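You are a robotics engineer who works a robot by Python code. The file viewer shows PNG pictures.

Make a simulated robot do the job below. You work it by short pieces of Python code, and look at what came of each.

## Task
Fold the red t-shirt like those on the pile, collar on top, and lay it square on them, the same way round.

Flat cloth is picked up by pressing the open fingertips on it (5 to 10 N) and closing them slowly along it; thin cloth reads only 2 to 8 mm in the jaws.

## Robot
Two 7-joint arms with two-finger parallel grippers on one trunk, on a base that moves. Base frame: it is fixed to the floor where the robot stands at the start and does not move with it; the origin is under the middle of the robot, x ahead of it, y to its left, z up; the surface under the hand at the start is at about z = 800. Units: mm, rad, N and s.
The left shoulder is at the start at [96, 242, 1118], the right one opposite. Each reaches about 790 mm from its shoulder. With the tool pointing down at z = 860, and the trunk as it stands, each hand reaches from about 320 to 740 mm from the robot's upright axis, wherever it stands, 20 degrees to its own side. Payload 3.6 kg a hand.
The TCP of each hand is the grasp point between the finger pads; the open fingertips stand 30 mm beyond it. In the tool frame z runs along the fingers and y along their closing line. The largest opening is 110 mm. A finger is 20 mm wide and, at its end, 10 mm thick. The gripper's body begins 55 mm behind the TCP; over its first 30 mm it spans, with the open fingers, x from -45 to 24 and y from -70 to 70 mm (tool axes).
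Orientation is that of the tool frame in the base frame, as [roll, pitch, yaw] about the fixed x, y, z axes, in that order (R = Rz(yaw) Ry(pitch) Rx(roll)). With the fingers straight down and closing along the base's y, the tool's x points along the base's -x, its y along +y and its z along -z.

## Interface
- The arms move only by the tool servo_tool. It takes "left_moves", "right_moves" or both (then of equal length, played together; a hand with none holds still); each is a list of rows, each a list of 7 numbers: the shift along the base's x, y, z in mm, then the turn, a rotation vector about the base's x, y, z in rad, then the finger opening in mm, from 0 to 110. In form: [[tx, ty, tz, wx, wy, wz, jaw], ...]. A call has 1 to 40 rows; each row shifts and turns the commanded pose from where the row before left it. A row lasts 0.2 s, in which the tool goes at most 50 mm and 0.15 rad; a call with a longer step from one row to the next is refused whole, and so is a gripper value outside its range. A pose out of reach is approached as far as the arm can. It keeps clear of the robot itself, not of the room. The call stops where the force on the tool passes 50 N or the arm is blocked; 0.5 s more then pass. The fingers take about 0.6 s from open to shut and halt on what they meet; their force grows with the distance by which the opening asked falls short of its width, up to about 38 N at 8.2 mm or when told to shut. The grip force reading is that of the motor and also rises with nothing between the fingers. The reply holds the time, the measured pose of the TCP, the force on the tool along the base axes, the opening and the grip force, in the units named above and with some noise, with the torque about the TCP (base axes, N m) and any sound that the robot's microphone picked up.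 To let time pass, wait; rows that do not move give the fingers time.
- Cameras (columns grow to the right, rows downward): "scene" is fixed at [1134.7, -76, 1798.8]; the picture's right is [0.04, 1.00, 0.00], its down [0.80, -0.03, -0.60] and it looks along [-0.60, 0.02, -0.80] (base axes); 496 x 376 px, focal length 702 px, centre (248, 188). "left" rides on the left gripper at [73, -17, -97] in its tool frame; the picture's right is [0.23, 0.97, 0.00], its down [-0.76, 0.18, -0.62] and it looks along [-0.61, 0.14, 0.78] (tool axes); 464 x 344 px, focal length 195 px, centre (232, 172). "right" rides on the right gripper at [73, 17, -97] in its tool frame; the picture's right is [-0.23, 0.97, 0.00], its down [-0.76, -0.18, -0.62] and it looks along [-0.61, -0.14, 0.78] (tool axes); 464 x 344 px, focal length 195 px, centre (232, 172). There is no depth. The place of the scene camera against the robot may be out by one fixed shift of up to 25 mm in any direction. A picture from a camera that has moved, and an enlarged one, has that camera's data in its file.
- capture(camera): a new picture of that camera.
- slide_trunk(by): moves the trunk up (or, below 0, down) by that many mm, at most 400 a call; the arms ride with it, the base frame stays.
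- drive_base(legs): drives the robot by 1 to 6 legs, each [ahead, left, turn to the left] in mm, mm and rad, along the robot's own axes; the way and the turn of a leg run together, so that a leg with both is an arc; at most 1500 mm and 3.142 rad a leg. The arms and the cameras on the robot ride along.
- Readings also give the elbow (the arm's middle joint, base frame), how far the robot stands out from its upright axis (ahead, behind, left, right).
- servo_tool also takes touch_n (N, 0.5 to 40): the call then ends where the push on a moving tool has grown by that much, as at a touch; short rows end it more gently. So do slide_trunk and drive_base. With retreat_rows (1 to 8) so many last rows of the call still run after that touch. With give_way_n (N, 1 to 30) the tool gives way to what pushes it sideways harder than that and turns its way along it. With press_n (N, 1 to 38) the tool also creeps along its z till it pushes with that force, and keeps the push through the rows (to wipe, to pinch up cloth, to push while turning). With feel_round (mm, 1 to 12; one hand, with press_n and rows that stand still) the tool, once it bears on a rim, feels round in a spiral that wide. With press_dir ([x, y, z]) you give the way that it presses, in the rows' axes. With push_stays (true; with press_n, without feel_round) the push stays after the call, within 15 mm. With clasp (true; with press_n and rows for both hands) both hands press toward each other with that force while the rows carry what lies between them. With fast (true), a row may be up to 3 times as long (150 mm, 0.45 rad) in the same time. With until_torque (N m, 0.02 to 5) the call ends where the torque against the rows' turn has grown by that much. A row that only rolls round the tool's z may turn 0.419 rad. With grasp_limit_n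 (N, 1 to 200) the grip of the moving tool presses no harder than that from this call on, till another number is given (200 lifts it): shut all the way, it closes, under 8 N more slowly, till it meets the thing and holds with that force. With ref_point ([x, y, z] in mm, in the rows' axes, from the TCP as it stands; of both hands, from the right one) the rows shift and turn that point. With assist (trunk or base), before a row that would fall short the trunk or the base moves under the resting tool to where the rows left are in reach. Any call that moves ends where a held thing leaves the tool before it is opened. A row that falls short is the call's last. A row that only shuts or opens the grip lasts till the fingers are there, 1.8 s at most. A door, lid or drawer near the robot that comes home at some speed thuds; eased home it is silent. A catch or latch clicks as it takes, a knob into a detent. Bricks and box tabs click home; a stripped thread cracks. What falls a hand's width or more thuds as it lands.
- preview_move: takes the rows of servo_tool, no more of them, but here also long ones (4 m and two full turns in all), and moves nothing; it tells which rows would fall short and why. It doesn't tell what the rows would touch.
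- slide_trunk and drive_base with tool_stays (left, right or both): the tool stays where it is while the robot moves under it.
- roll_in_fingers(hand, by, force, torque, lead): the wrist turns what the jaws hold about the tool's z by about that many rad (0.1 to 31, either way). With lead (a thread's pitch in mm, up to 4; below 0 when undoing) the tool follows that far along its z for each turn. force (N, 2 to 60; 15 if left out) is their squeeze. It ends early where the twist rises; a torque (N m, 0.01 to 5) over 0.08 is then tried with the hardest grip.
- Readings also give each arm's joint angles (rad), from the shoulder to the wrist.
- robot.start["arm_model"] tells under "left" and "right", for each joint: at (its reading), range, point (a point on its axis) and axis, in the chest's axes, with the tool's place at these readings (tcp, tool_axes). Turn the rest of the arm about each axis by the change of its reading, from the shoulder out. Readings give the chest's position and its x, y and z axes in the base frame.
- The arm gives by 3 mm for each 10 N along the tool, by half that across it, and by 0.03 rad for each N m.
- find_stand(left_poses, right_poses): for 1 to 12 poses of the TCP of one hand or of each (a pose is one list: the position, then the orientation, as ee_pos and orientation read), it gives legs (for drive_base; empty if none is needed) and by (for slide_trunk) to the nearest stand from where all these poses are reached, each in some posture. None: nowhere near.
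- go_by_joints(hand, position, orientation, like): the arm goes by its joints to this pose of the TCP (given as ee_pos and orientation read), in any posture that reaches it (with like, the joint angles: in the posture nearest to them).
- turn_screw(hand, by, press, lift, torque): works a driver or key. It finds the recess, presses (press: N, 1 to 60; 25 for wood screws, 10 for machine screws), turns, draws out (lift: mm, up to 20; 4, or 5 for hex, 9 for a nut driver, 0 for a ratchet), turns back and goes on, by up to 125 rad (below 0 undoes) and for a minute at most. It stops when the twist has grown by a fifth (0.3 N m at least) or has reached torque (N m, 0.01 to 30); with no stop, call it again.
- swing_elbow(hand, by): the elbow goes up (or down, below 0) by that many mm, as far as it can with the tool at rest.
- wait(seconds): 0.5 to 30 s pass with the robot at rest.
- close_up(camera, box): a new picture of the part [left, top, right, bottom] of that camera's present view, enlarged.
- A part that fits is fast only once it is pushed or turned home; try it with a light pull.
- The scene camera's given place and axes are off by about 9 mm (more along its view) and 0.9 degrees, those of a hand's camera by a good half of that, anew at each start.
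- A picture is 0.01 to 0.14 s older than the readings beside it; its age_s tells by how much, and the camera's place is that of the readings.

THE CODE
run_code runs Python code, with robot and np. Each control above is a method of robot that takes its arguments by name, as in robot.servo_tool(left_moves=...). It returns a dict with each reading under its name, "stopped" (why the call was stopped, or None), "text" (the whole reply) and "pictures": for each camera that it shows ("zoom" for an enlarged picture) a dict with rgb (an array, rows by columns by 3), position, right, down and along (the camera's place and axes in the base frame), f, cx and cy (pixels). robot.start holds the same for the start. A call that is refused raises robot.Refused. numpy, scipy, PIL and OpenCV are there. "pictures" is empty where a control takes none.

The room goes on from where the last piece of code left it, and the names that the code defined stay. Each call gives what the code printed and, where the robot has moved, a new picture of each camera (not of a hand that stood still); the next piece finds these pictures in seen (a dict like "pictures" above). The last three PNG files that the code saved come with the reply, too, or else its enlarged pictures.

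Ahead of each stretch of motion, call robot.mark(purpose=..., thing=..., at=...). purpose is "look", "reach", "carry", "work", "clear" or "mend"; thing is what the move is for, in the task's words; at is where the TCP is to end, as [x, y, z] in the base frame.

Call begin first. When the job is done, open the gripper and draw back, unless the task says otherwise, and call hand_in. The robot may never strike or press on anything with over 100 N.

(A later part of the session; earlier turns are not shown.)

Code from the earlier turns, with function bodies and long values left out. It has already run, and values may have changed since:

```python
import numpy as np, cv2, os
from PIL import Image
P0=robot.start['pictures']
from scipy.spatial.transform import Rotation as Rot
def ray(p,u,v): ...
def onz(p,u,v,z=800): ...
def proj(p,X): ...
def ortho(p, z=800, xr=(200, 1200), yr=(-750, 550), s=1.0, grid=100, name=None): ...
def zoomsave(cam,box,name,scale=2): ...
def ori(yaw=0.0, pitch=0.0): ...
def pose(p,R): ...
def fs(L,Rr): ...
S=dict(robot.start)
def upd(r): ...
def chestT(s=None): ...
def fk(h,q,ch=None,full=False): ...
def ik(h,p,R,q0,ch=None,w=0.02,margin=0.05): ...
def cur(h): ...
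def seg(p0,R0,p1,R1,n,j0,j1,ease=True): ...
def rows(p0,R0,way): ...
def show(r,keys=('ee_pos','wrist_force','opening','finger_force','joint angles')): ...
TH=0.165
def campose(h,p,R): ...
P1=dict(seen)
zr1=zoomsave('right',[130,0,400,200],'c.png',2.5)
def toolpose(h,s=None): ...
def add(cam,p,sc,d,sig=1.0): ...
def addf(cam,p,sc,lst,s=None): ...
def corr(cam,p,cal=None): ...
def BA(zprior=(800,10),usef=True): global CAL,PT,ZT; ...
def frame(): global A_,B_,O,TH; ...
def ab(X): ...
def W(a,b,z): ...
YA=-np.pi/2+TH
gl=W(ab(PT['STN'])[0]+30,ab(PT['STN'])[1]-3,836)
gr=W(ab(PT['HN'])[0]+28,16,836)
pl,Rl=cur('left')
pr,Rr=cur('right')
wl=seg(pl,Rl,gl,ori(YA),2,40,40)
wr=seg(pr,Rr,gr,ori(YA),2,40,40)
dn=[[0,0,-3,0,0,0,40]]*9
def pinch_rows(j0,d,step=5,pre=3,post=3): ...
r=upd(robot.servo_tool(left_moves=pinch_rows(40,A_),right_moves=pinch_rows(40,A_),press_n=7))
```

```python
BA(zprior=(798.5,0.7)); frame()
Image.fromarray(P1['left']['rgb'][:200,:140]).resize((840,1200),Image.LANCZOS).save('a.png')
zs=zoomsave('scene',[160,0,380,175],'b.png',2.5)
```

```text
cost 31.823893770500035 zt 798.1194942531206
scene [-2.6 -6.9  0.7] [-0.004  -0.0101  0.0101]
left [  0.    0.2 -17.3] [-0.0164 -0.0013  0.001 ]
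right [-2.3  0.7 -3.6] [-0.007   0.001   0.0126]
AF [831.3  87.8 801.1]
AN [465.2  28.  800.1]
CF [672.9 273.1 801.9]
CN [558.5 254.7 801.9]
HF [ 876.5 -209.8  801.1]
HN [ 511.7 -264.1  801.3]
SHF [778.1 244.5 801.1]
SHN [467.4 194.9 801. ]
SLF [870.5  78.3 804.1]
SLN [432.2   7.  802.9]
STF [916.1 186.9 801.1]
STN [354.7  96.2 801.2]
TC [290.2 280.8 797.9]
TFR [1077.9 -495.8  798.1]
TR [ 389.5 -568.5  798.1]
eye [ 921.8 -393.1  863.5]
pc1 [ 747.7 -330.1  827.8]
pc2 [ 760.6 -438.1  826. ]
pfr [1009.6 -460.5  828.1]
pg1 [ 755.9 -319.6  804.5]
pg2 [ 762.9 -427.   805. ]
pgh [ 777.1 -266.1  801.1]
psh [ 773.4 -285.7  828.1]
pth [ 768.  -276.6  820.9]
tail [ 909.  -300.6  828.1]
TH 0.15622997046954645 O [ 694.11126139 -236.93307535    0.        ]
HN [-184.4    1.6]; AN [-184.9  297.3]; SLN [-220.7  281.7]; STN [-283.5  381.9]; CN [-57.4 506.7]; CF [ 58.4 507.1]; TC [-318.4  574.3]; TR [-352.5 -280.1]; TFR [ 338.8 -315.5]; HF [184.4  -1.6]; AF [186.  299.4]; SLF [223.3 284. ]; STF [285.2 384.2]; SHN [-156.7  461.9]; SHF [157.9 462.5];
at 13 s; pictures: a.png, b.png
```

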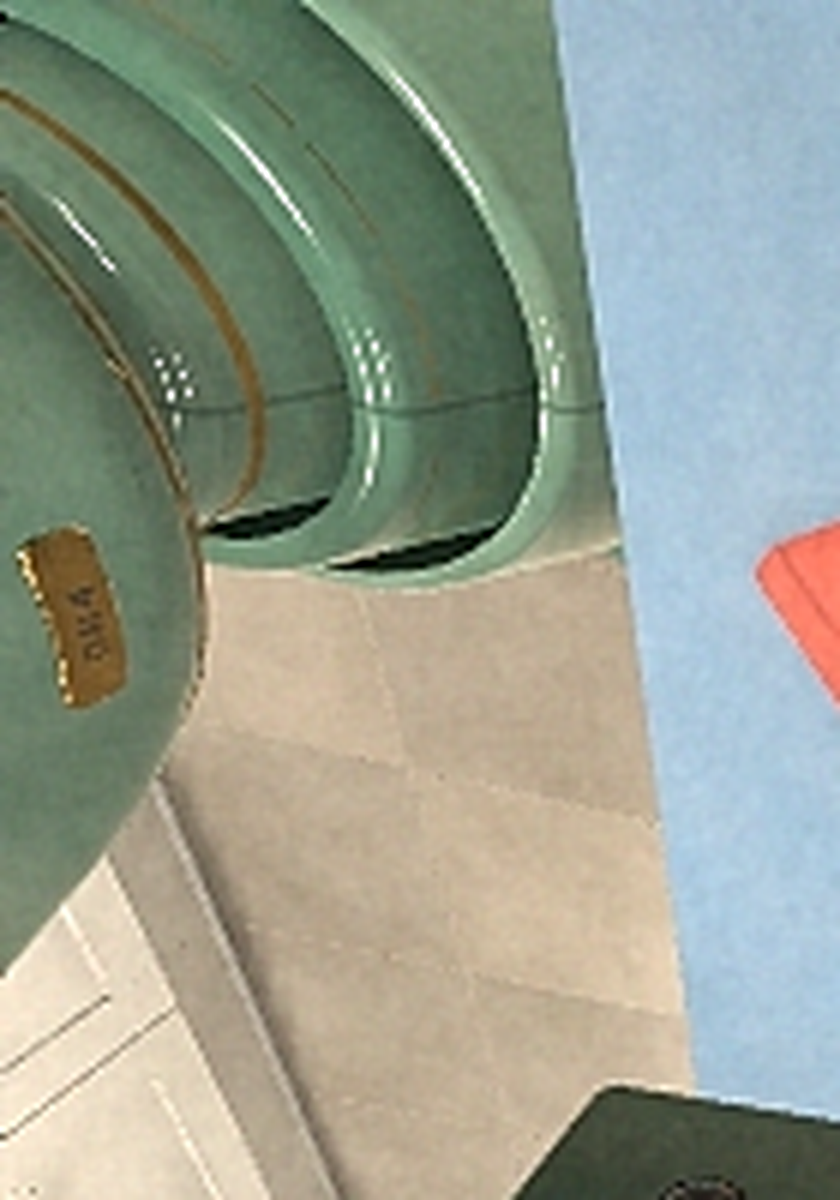

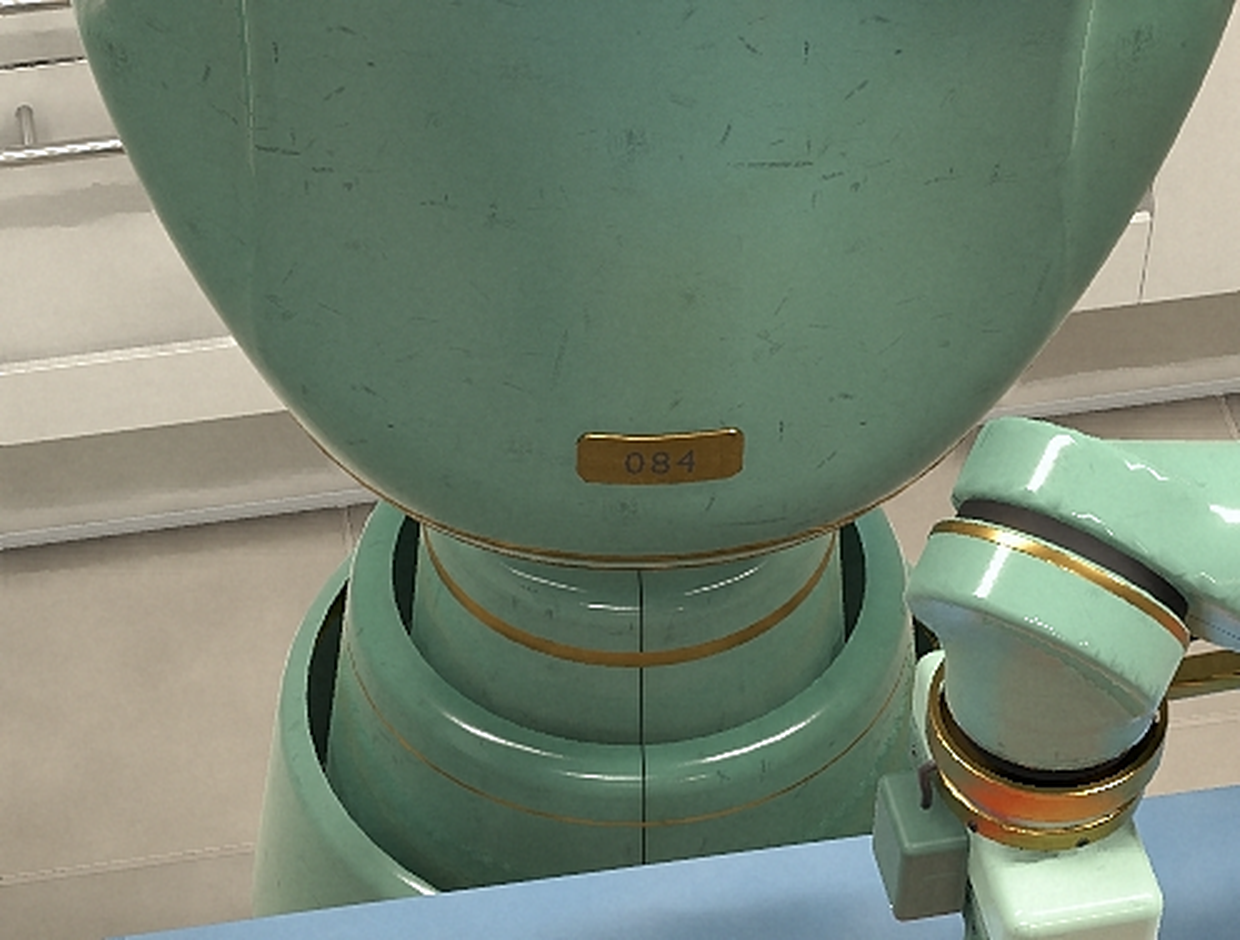

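```python
def tri(obs):
    M=np.zeros((3,3));b=np.zeros(3)
    for cam,p,u,v in obs:
        o,d=ray(corr(cam,p),u,v); d=d/np.linalg.norm(d); Q=np.eye(3)-np.outer(d,d); M+=Q;b+=Q@o
    X=np.linalg.solve(M,b)
    return X,[float(np.round(np.linalg.norm(proj(corr(c,p),X)[0]-[u,v]),1)) for c,p,u,v in obs]
for n,l,s in [('plate',(70,615),(661,457)),('eggring',(203,590),(645,562)),('neck top',(175,408),(640,600)),('gold',(255,402),(641,659)),('rim1 in',(347,386),(643,744)),('rim1 out',(395,408),(644,790))]:
    X,e=tri([('left',P1['left'],l[0]/6,l[1]/6),('scene',zs,s[0]/2.5,s[1]/2.5)]); print(n,np.round(X),e)
o,d=ray(corr('left',P1['left']),565/6,408/6); print('rim2',np.round(o-d*o[1]/d[1]))
print('cabinet corner',tri([('right',P0['right'],320/3,580/3),('right',zr1,240/2.5,770/2.5)]))
c0,C0=chestT()
def chest_at(bx,by,hd,dz=0):
    Rz=Rot.from_rotvec([0,0,hd]).as_matrix()
    return Rz@c0+np.array([bx,by,dz]),Rz@C0
te=(PT['TR']-PT['TC'])[:2]; te/=np.linalg.norm(te); tn=np.array([-te[1],te[0]]); print('table normal',tn,np.arctan2(tn[1],tn[0]))
def gap(bx,by): return float((PT['TC'][:2]-[bx,by])@tn)
fl=W(285-30,381,829); fr=W(184.4-28,14,829); print(fl,fr)
for bx,by,hd,dz in [(200,-20,-0.05,0),(210,-30,-0.08,0),(200,-30,-0.08,-30),(190,-30,-0.08,0)]:
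    ch=chest_at(bx,by,hd,dz)
    ql,el,_=ik('left',fl,ori(YA),S['left_joint angles'],ch); qr,er,_=ik('right',fr,ori(YA),S['right_joint angles'],ch)
    print((bx,by,hd,dz),'gap',round(gap(bx,by)),'L',np.round(ql,2),round(el,1),'R',np.round(qr,2),round(er,1))
```

```text
plate [152.   6. 822.] [0.4, 0.6]
eggring [159.   1. 775.] [0.2, 0.3]
neck top [ 74.   6. 663.] [0.0, 0.0]
gold [ 84.   7. 635.] [0.8, 1.5]
rim1 in [ 93.   8. 591.] [0.9, 1.9]
rim1 out [114.   6. 589.] [0.0, 0.1]
rim2 [145.   0. 502.]
cabinet corner (array([ 1297.85978905, -1573.65633506,   -42.86485838]), [0.5, 0.7])
table normal [0.99323584 0.11611441] 0.11637692956875292
[886.72381708 179.10346559 829.        ] [ 846.42811733 -198.76849233  829.        ]
(200, -20, -0.05, 0) gap 125 L [ 1.56  0.27 -1.37  0.62  1.88 -1.78 -0.48] 0.0 R [ 1.61  0.21 -1.57  0.79 -2.19  1.71 -1.71] 0.0
(210, -30, -0.08, 0) gap 116 L [ 1.52  0.43 -1.34  0.84  1.88 -1.81 -0.38] 0.0 R [ 1.61  0.17 -1.58  0.8  -2.19  1.71 -1.69] 0.0
(200, -30, -0.08, -30) gap 126 L [ 1.58  0.4  -1.33  0.78  1.92 -1.88 -0.38] 0.0 R [ 1.66  0.14 -1.58  0.74 -2.18  1.77 -1.75] 0.0
(190, -30, -0.08, 0) gap 136 L [ 1.56  0.31 -1.36  0.58  1.88 -1.77 -0.53] 0.0 R [ 1.61  0.04 -1.56  0.52 -2.18  1.71 -1.84] 0.0
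at 13 s; pictures: none, as the robot has not moved
```

```python
pl,Rl=cur('left'); pr,Rr=cur('right')
G0l,G0r=pl.copy(),pr.copy()
def dragway(p,R):
    w=[(p+[0,0,6],R,0)]
    for s in [0.05,0.15,0.3,0.45,0.6,0.75,0.88,0.96,1.0]:
        w.append((p-A_*75*s+[0,0,6+min(1,s*4)*6],R,0))
    return w
L=rows(pl,Rl,dragway(pl,Rl)); Rw=rows(pr,Rr,dragway(pr,Rr))
pv=robot.preview_move(left_moves=L,right_moves=Rw)['text'];print(pv)
if 'every row' in pv:
    robot.mark(purpose='work',thing='slide the red t-shirt into reach',at=[float(x) for x in pl-A_*75+[0,0,12]])
    r=upd(robot.servo_tool(left_moves=L,right_moves=Rw)); show(r)
```

```text
every row is in reach
t 15.9 stopped: None
  left ee_pos=[328.2, 87.9, 839.5] wrist_force=[0.3, 0.0, -0.3] opening=3.1 finger_force=38.2 joint angles=[1.513, 0.531, -1.656, 2.327, 1.866, -1.908, 0.998]
  right ee_pos=[480.4, -255.5, 838.8] wrist_force=[0.3, 0.2, 0.1] opening=3.5 finger_force=37.8 joint angles=[1.566, 0.941, -1.578, 1.911, -2.286, 1.733, -1.272]
at 16 s; pictures: scene, right, left
```

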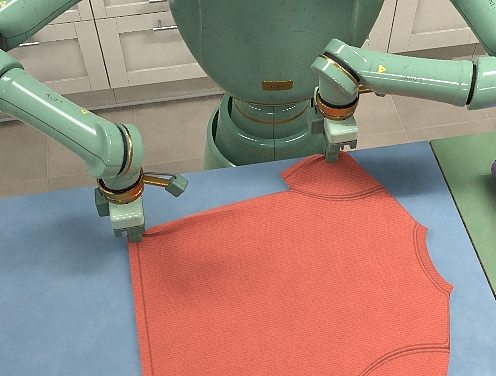

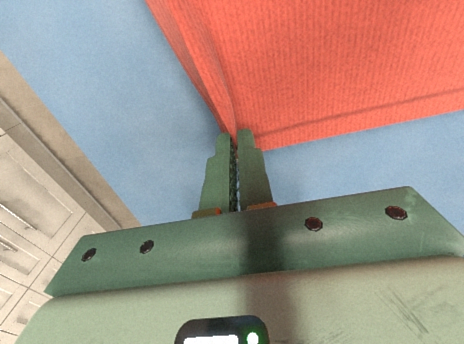

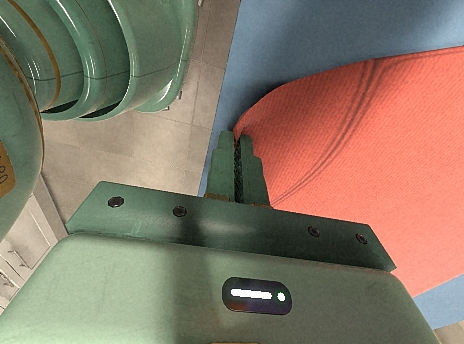

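```python
def ortho2(cam,p,z=801,xr=(250,800),yr=(-400,400),s=1.6,grid=50,name=None,marks=None):
    q=corr(cam,p); q=dict(q); q['cx']=q['cx']-0.5;q['cy']=q['cy']-0.5
    im=ortho(q,z,xr,yr,s,grid)
    for m in (marks or []):
        pts=np.array([[(yr[1]-X[1])*s,(xr[1]-X[0])*s] for X in m]).round().astype(np.int32)
        cv2.polylines(im,[pts],False,(0,0,255),1)
    if name: Image.fromarray(im).save(name)
    return im
OUT=[ab(PT[n]) for n in['HN','AN','SLN','STN','SHN','CN','CF','SHF','STF','SLF','AF','HF','HN']]
P3=dict(seen)
ortho2('scene',P3['scene'],name='a.png',marks=[[W(a-75,b,0) for a,b in OUT]])
zs4=zoomsave('scene',[260,140,496,376],'b.png',2.5)
```

```text
at 16 s; pictures: a.png, b.png
```

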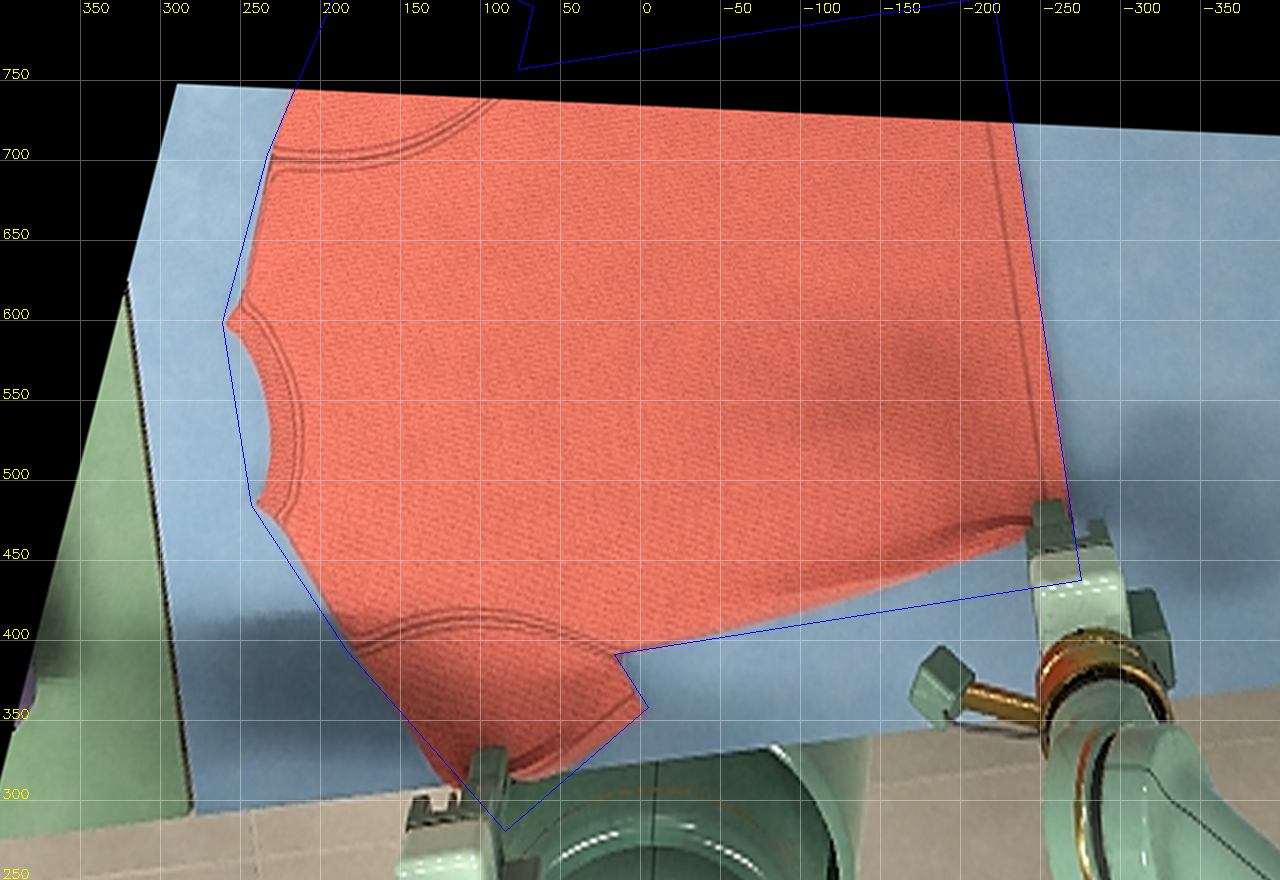

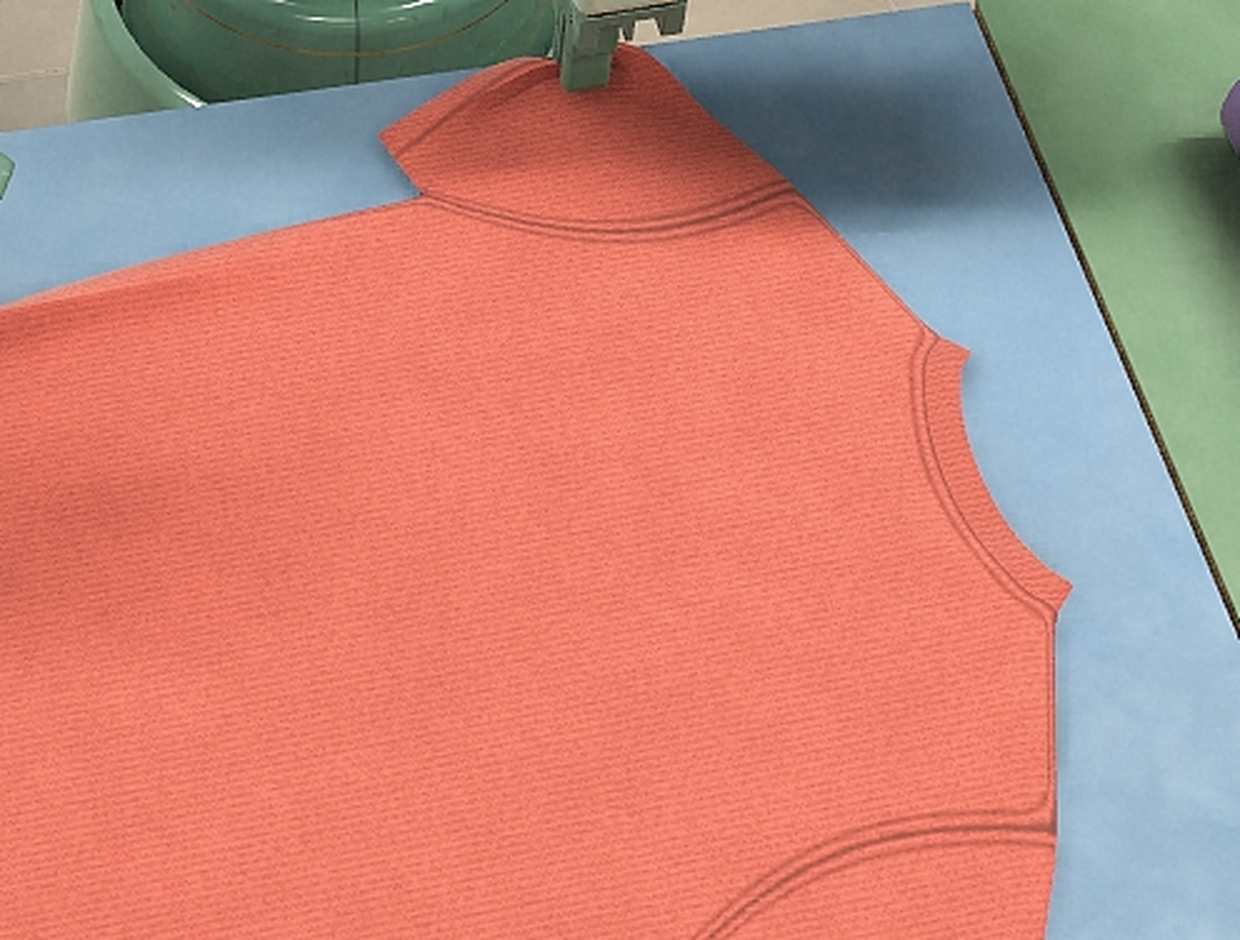

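```python
O=O-75*A_
pl,Rl=cur('left'); pr,Rr=cur('right')
print(ab(pl),ab(pr))
ZT0=799.
def tilt(T,axis,R): return Rot.from_rotvec(np.array(axis)*T)*R
def tcp_from_tip(tip,R): return np.array(tip)-30*R.as_matrix()[:,2]
def foldpose(a0,a1,b,th,k,h0,h1,T,R0):
    m=(a0+a1)/2; Rr_=(a1-a0)/2; s=th/np.pi
    tip=W(m-Rr_*np.cos(th),b,ZT0+h0+(h1-h0)*s+k*abs(Rr_)*np.sin(th))
    R=tilt(T*s,B_,R0)   # T>0: fingers point toward -a
    return tcp_from_tip(tip,R),R,0
al,bl=ab(pl); ar,br=ab(pr)
def nearL(th,T=0.7): return foldpose(al,30,bl,th,0.88,10,18,T,ori(YA))
def nearR(th,T=0.7): return foldpose(ar,-66,br,th,0.7,10,16,T,ori(YA))
print(nearL(np.pi)[0],nearL(np.pi)[1].as_matrix()[:,2])
ch=chest_at(140,-10,-0.08)
for h,f in(('left',nearL),('right',nearR)):
    q=np.array(S[h+'_joint angles'])
    for i,th in enumerate(np.linspace(0,np.pi,7)):
        p,R,_=f(th); q,e,eo=ik(h,p,R,q,ch if i>3 else None); print(h,round(th,2),np.round(p),np.round(q,2),round(e,1),round(eo,3),np.round(fk(h,q,ch if i>3 else None,True)[2][3]))
ths=np.linspace(0,np.pi*0.55,11)[1:]
L=rows(pl,Rl,[nearL(t) for t in ths]); Rw=rows(pr,Rr,[nearR(t) for t in ths])
print(robot.preview_move(left_moves=L,right_moves=Rw)['text'])
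```

```text
[-235.91232207  377.81093955] [-138.99737517   14.91165177]
[609.96490032 132.28179839 839.94526562] [-0.6363717  -0.10023718 -0.76484219]
left 0.0 [328.  88. 839.] [ 1.51  0.53 -1.66  2.33  1.86 -1.91  1.01] 0.0 0.0 [ 369.  374. 1039.]
left 0.52 [349.  91. 899.] [ 1.65  0.56 -1.55  2.25  2.18 -1.92  0.88] 0.0 0.0 [ 373.  384. 1081.]
left 1.05 [401.  99. 942.] [ 1.73  0.57 -1.48  2.    2.46 -2.01  0.7 ] 0.0 0.0 [ 374.  386. 1106.]
left 1.57 [470. 110. 958.] [ 1.76  0.5  -1.48  1.63  2.66 -2.17  0.51] 0.0 0.0 [ 383.  367. 1114.]
left 2.09 [539. 121. 942.] [ 1.7   0.78 -1.49  1.97  2.69 -2.06  0.59] 0.0 0.0 [ 511.  401. 1100.]
left 2.62 [590. 129. 899.] [ 1.61  0.69 -1.51  1.65  2.73 -2.16  0.41] 0.0 0.0 [ 522.  379. 1074.]
left 3.14 [610. 132. 840.] [ 1.49  0.59 -1.52  1.38  2.74 -2.21  0.26] 0.0 0.0 [ 529.  351. 1038.]
right 0.0 [ 480. -256.  839.] [ 1.56  0.94 -1.58  1.91 -2.29  1.73 -1.27] 0.0 0.0 [ 298. -477. 1072.]
right 0.52 [ 489. -254.  853.] [ 1.63  0.87 -1.6   1.79 -2.21  1.85 -1.39] 0.0 0.0 [ 316. -462. 1082.]
right 1.05 [ 505. -252.  862.] [ 1.68  0.77 -1.65  1.61 -2.15  1.96 -1.53] 0.0 0.0 [ 338. -439. 1091.]
right 1.57 [ 527. -248.  866.] [ 1.72  0.65 -1.71  1.38 -2.1   2.07 -1.7 ] 0.0 0.0 [ 362. -407. 1097.]
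right 2.09 [ 548. -245.  862.] [ 1.66  0.69 -1.68  1.76 -2.08  2.12 -1.45] 0.0 0.0 [ 456. -456. 1084.]
right 2.62 [ 564. -242.  852.] [ 1.67  0.59 -1.75  1.57 -2.04  2.19 -1.59] 0.0 0.0 [ 475. -430. 1082.]
right 3.14 [ 572. -241.  838.] [ 1.66  0.5  -1.82  1.4  -2.01  2.27 -1.73] 0.0 0.0 [ 489. -405. 1076.]
every row is in reach
at 16 s; pictures: scene
```

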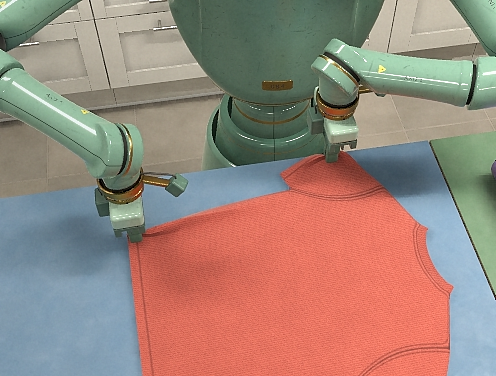

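```python
robot.mark(purpose='work',thing='fold the near side of the red t-shirt in',at=[610,132,840])
r=upd(robot.servo_tool(left_moves=L,right_moves=Rw)); show(r)
Pm=robot.capture(camera='scene')['pictures']['scene']; Image.fromarray(Pm['rgb']).resize((992,752),Image.LANCZOS).save('a.png')
if r['stopped'] is None and r['left_opening']>1.5 and r['right_opening']>1.5:
    r=upd(robot.drive_base(legs=[[140,-5,-0.08]],tool_stays='both')); print(r['text'])
```

```text
t 18.4 stopped: None
  left ee_pos=[490.9, 113.9, 956.2] wrist_force=[0.0, 0.1, -0.1] opening=3.1 finger_force=37.7 joint angles=[1.782, 0.469, -1.52, 1.503, 2.691, -2.187, 0.428]
  right ee_pos=[533.1, -246.6, 866.5] wrist_force=[0.5, 0.3, -0.2] opening=3.5 finger_force=37.7 joint angles=[1.735, 0.606, -1.738, 1.304, -2.077, 2.103, -1.752]
t: 22.3
left_ee_pos: [490.4, 114.2, 956.3]
left_orientation: [-2.76, 0.0, 1.73]
left_wrist_force: [0.1, 0.0, -0.2]
left_wrist_torque: [-0.02, -0.04, 0.01]
left_opening: 3.1
left_finger_force: 37.7
left_joint angles: [1.772, 0.812, -1.499, 2.215, 2.613, -1.944, 0.721]
left_elbow: [505.0, 410.0, 1115.9]
right_ee_pos: [532.5, -247.2, 865.7]
right_orientation: [-2.761, -0.002, 1.726]
right_wrist_force: [0.7, -0.3, 0.0]
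right_wrist_torque: [0.08, 0.04, -0.03]
right_opening: 3.5
right_finger_force: 38.0
right_joint angles: [1.665, 0.77, -1.663, 1.915, -2.098, 2.049, -1.342]
right_elbow: [441.1, -474.0, 1086.2]
trunk travel left (down, up): [-235.0, 528.0]
robot x, y, heading: [140.7, -12.2, -0.084]
stands out: [530.0, 300.0, 510.0, 500.0]
chest position: [216.2, -16.8, 1121.6]
chest axes: [[0.9739, -0.0779, -0.2131], [0.0798, 0.9968, 0.0002], [0.2124, -0.0172, 0.977]]
at 22 s; pictures: scene, right, left, a.png
```

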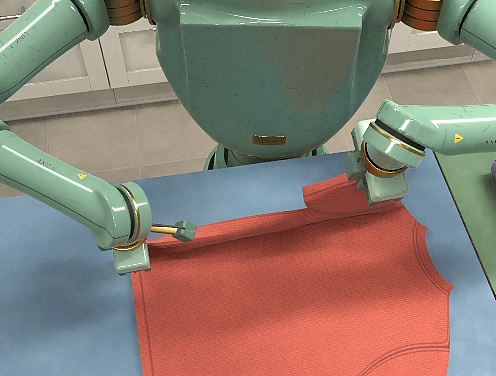

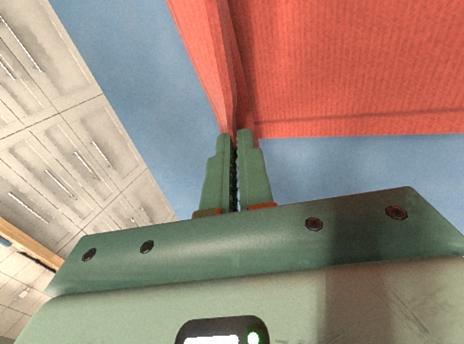

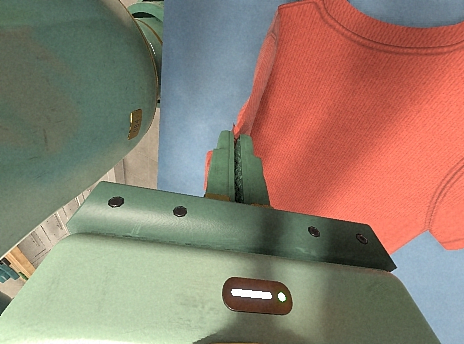

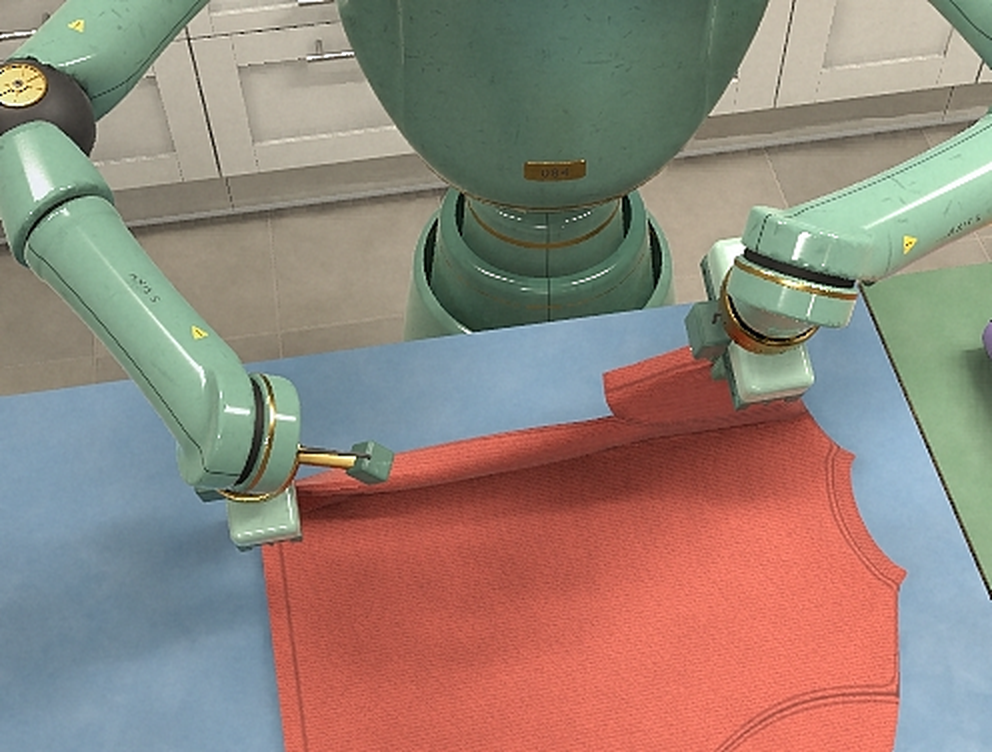

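```python
pl,Rl=cur('left'); pr,Rr=cur('right')
ths=np.pi*np.array([0.6,0.66,0.72,0.78,0.84,0.89,0.94,0.98,1.0])
L=rows(pl,Rl,[nearL(t) for t in ths]); Rw=rows(pr,Rr,[nearR(t) for t in ths])
pv=robot.preview_move(left_moves=L,right_moves=Rw)['text'];print(pv)
if 'every row' in pv:
    r=upd(robot.servo_tool(left_moves=L,right_moves=Rw)); show(r)
    ps=robot.capture(camera='scene')['pictures']['scene']
    ortho2('scene',ps,z=805,xr=(350,780),yr=(-330,300),s=2,name='a.png',marks=[[W(-100,-20,0),W(-100,520,0)],[W(100,-20,0),W(100,520,0)]])
```

```text
every row is in reach
t 24.8 stopped: None
  left ee_pos=[609.5, 131.8, 839.8] wrist_force=[0.1, 0.1, 0.1] opening=3.1 finger_force=38.3 joint angles=[1.52, 0.592, -1.574, 1.382, 2.742, -2.176, 0.232]
  right ee_pos=[571.0, -241.0, 837.7] wrist_force=[0.7, -0.2, 0.0] opening=3.5 finger_force=38.4 joint angles=[1.681, 0.501, -1.843, 1.412, -1.984, 2.239, -1.703]
at 25 s; pictures: scene, right, left, a.png
```

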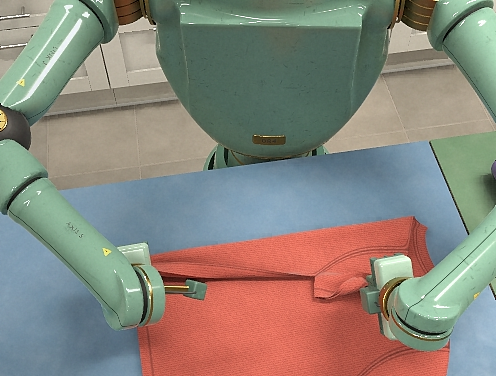

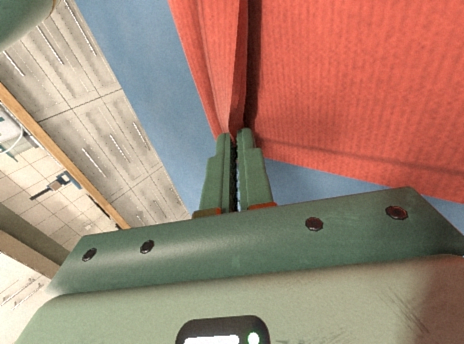

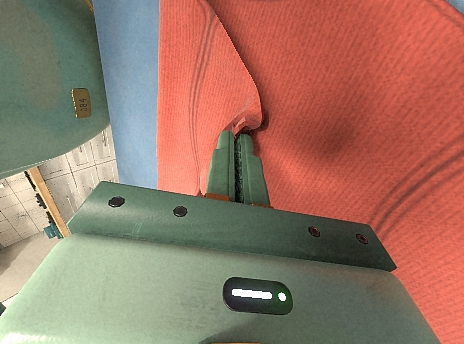

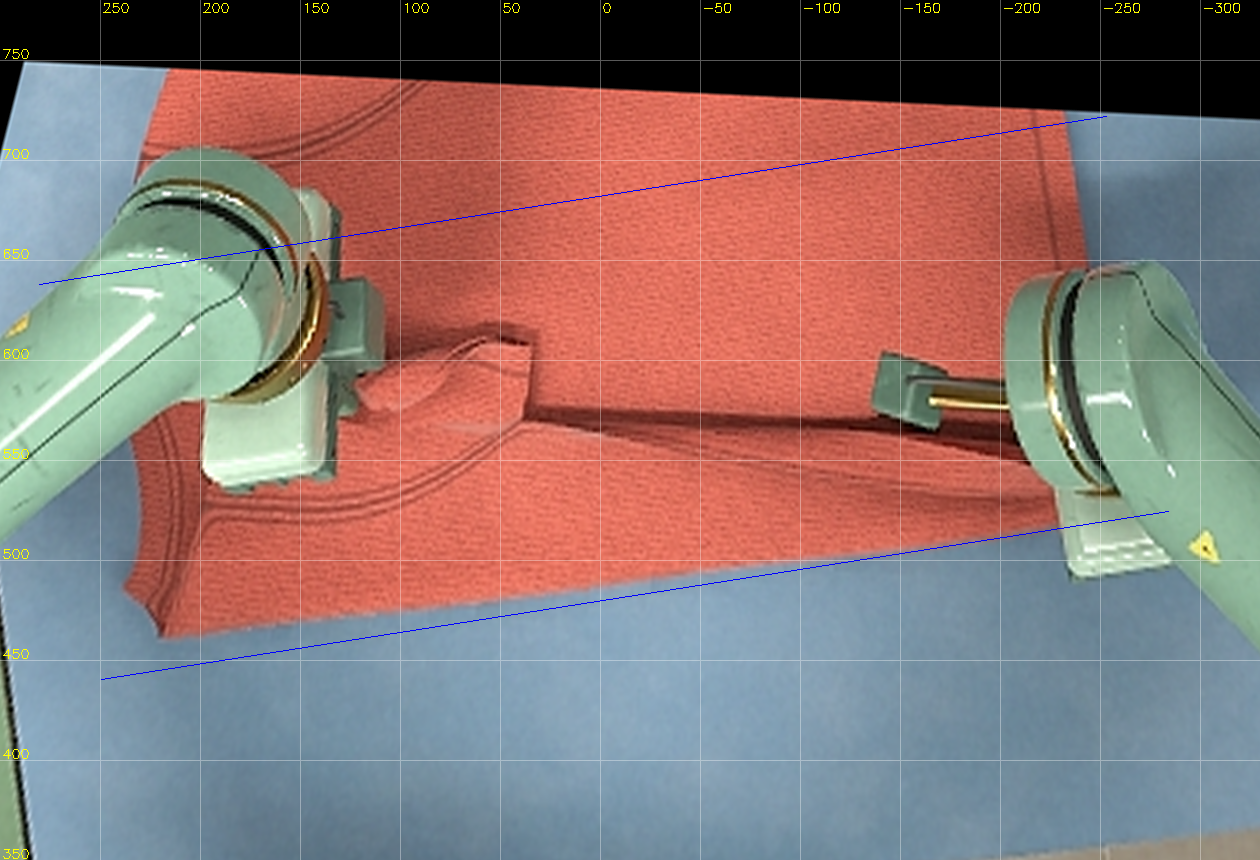

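```python
pl,Rl=cur('left'); pr,Rr=cur('right')
def tp(a,b,h,T,R0=None):
    R=tilt(T,B_,R0 or ori(YA)); return tcp_from_tip(W(a,b,ZT0+h),R),R,0
wl=[tp(a,bl+2,h,0.7) for a,h in[(22,32),(5,50),(-15,60),(-28,60),(-26,52),(-14,40),(-3,27),(3,18),(4,16)]]
wr=[tp(a,br,h,0.7) for a,h in[(-67,17),(-69,18),(-71,19),(-72,19),(-72,19),(-71,18),(-70,17),(-70,16),(-70,16)]]
robot.mark(purpose='mend',thing='near fold of the red t-shirt',at=[float(x) for x in wl[-1][0]])
r=upd(robot.servo_tool(left_moves=rows(pl,Rl,wl),right_moves=rows(pr,Rr,wr))); show(r)
LINES=[[W(-100,-20,0),W(-100,520,0)],[W(100,-20,0),W(100,520,0)]]
ps=robot.capture(camera='scene')['pictures']['scene']
ortho2('scene',ps,z=810,xr=(350,780),yr=(-330,300),s=2,name='a.png',marks=LINES);
```

```text
t 26.9 stopped: None
  left ee_pos=[584.1, 131.0, 837.7] wrist_force=[0.2, 0.1, 0.3] opening=3.1 finger_force=38.3 joint angles=[1.497, 0.649, -1.569, 1.518, 2.697, -2.105, 0.253]
  right ee_pos=[568.3, -241.8, 838.3] wrist_force=[1.0, 0.2, -0.2] opening=3.1 finger_force=38.1 joint angles=[1.681, 0.506, -1.847, 1.419, -1.979, 2.241, -1.703]
at 27 s; pictures: scene, left, a.png
```

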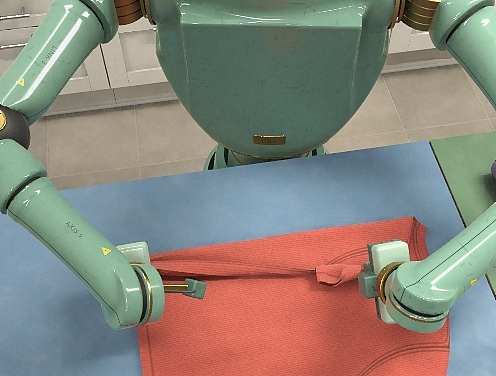

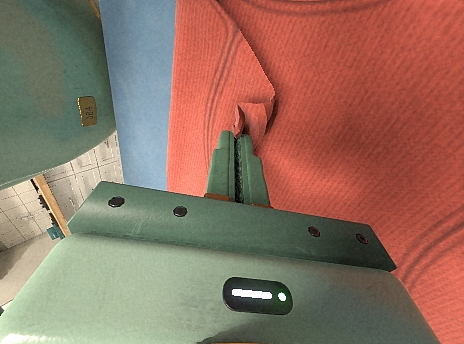

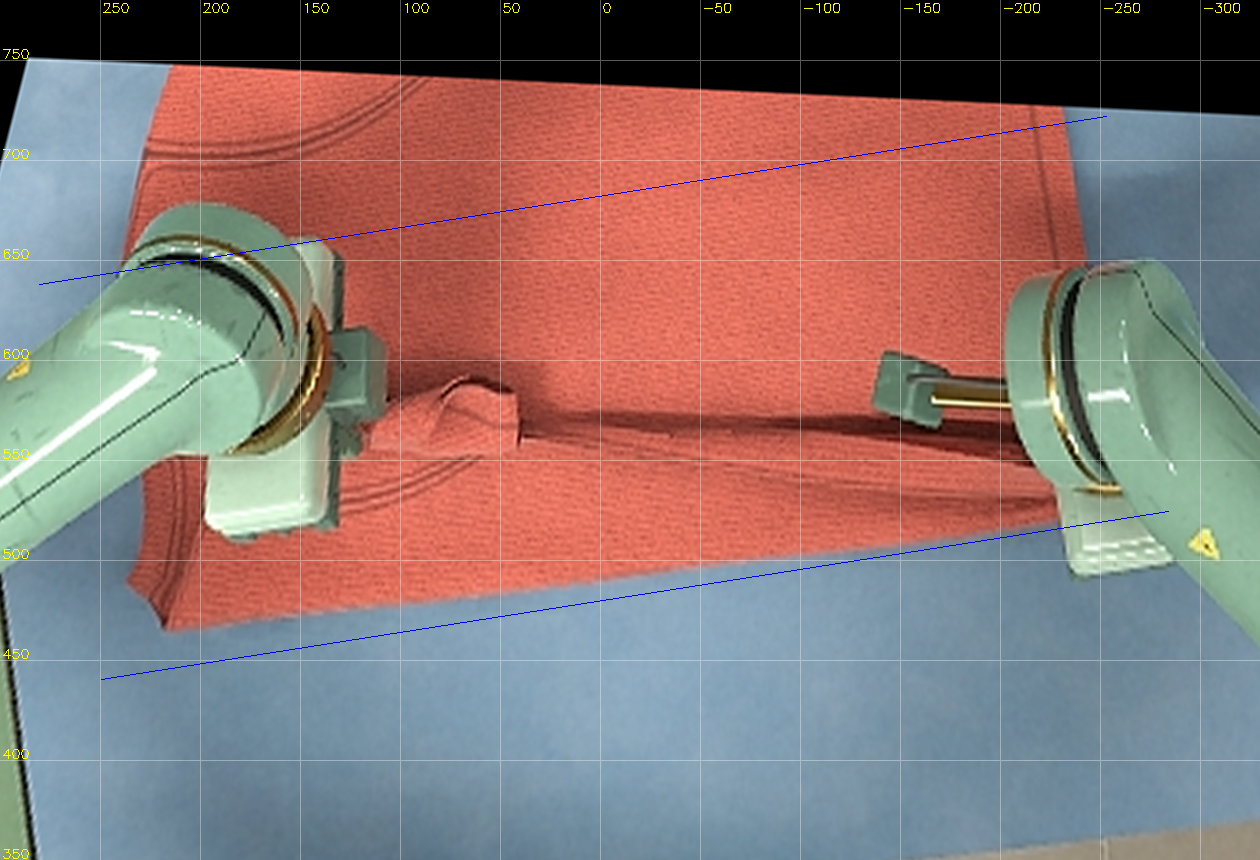

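```python
za=zoomsave('left',[120,0,360,180],'a.png',2.5)
zb=zoomsave('scene',[290,200,450,320],'b.png',2.5)
pm=Pm
for nm,p,uv in [('mid base shoulder',Pm,(804/2,399/2)),('mid base armpit',Pm,(632/2,441/2)),('mid base 2',Pm,(480/2,480/2))]:
    print(nm,ab(onz(corr('scene',p),*uv,803)))
pl_=seen['left']
for uv in [(177,5),(173,100),(169,185)]:
    print('left cam edge',ab(onz(corr('left',pl_),*uv,803)))
zc=zoomsave('right',[120,0,360,180],'c.png',2.5)
```

```text
mid base shoulder [-122.85980055  479.8196259 ]
mid base armpit [-110.91084119  321.77259674]
mid base 2 [-98.89037135 186.76958375]
left cam edge [-89.80787484 457.33879516]
left cam edge [-90.83534546 377.53207605]
left cam edge [-93.50498756 246.42095919]
at 27 s; pictures: a.png, b.png, c.png
```

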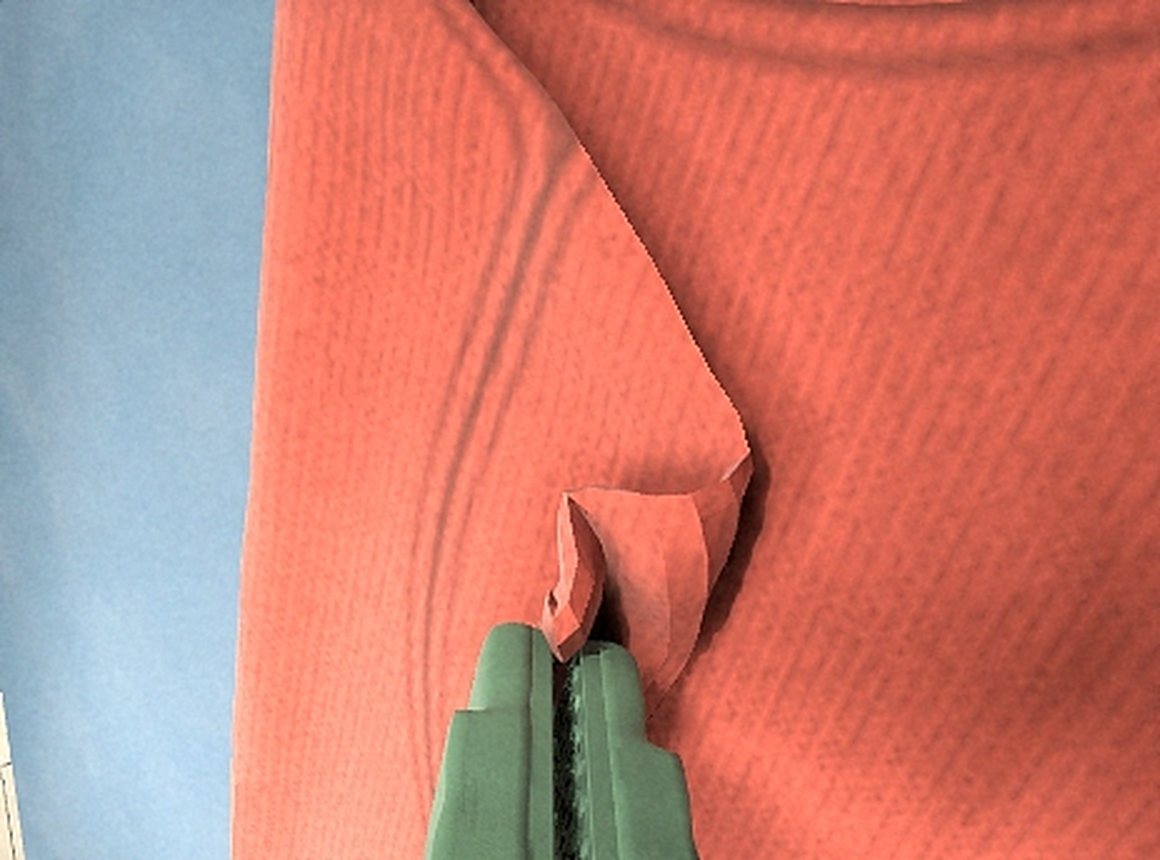

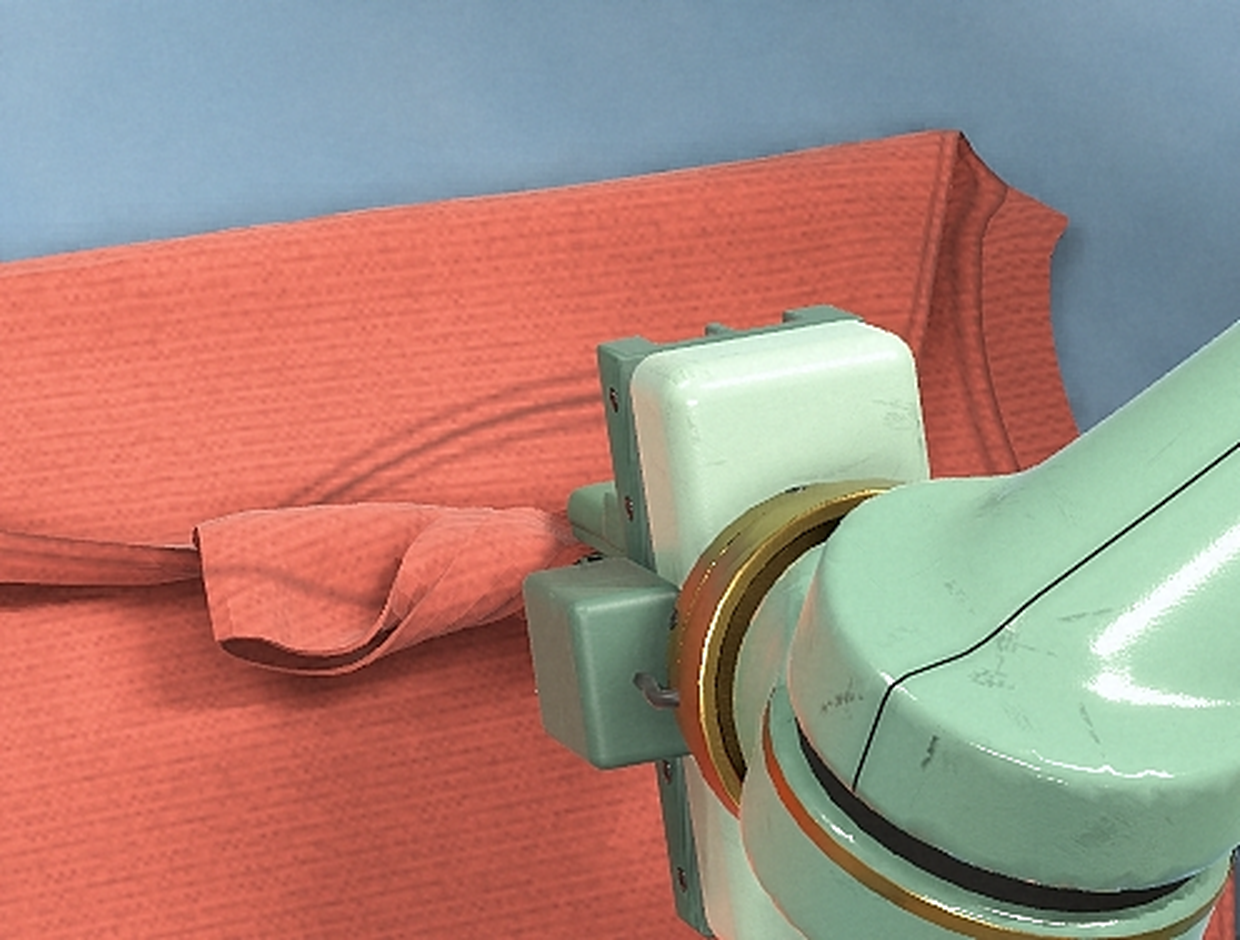

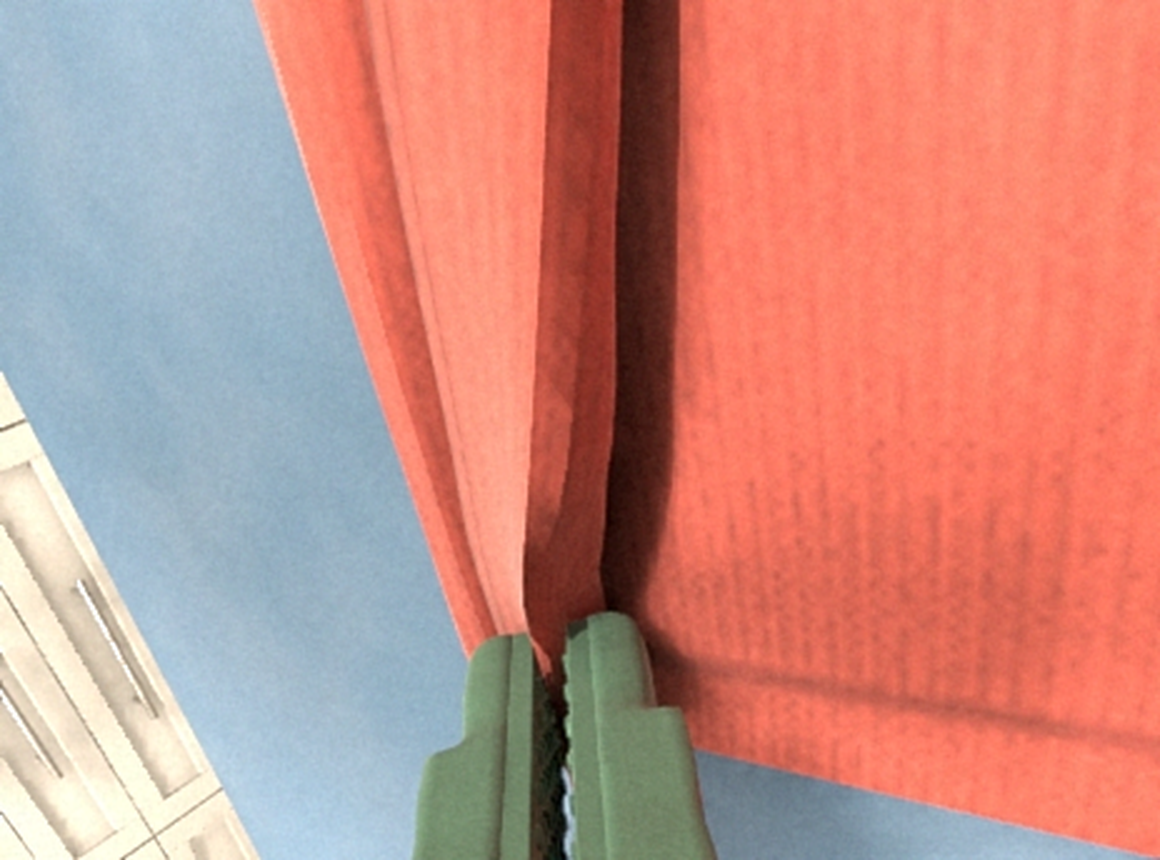

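```python
r=upd(robot.wait(seconds=0.5)) if 'left_ee_pos' not in S else None
pl,Rl=cur('left'); pr,Rr=cur('right')
print(pl,pr,ab(pl),ab(pr))
upL=[(10,34,.68),(4,58,.62),(-14,82,.54),(-40,102,.45),(-70,114,.37),(-100,119,.3),(-120,118,.27),(-126,116,.25)]
upR=[(-70,18,.68),(-72,21,.62),(-76,25,.54),(-82,28,.45),(-90,30,.37),(-98,31,.3),(-103,31,.27),(-105,31,.25)]
dnL=[(-118,118,.27),(-98,117,.32),(-74,110,.38),(-52,97,.45),(-32,80,.52),(-16,61,.58),(-4,43,.63),(3,28,.67),(6,19,.7),(6,16,.7)]
dnR=[(-103,31,.27),(-98,31,.32),(-92,30,.38),(-86,28,.45),(-80,26,.52),(-75,23,.58),(-72,20,.63),(-70,18,.67),(-69,16,.7),(-69,16,.7)]
wl=[tp(a,bl,h,T) for a,h,T in upL+dnL]; wr=[tp(a,br,h,T) for a,h,T in upR+dnR]
L=rows(pl,Rl,wl);Rw=rows(pr,Rr,wr)
pv=robot.preview_move(left_moves=L,right_moves=Rw)['text'];print(pv)
if 'every row' in pv:
    robot.mark(purpose='mend',thing='near fold of the red t-shirt',at=[float(x) for x in wl[-1][0]])
    r=upd(robot.servo_tool(left_moves=L,right_moves=Rw)); show(r)
    ps=robot.capture(camera='scene')['pictures']['scene']
    ortho2('scene',ps,z=806,xr=(350,780),yr=(-330,300),s=2,name='a.png',marks=LINES);
```

```text
[584.1 131.  837.7] [ 568.3 -241.8  838.3] [ 23.5771998  380.56920683] [-50.03626368  14.76797939]
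every row is in reach
t 31.1 stopped: None
  left ee_pos=[586.6, 128.7, 838.9] wrist_force=[0.1, 0.3, 0.4] opening=3.1 finger_force=38.0 joint angles=[1.506, 0.639, -1.578, 1.51, 2.695, -2.098, 0.26]
  right ee_pos=[568.6, -241.3, 838.1] wrist_force=[0.5, -0.2, -0.4] opening=3.1 finger_force=37.6 joint angles=[1.682, 0.506, -1.854, 1.414, -1.962, 2.225, -1.696]
at 31 s; pictures: scene, a.png
```

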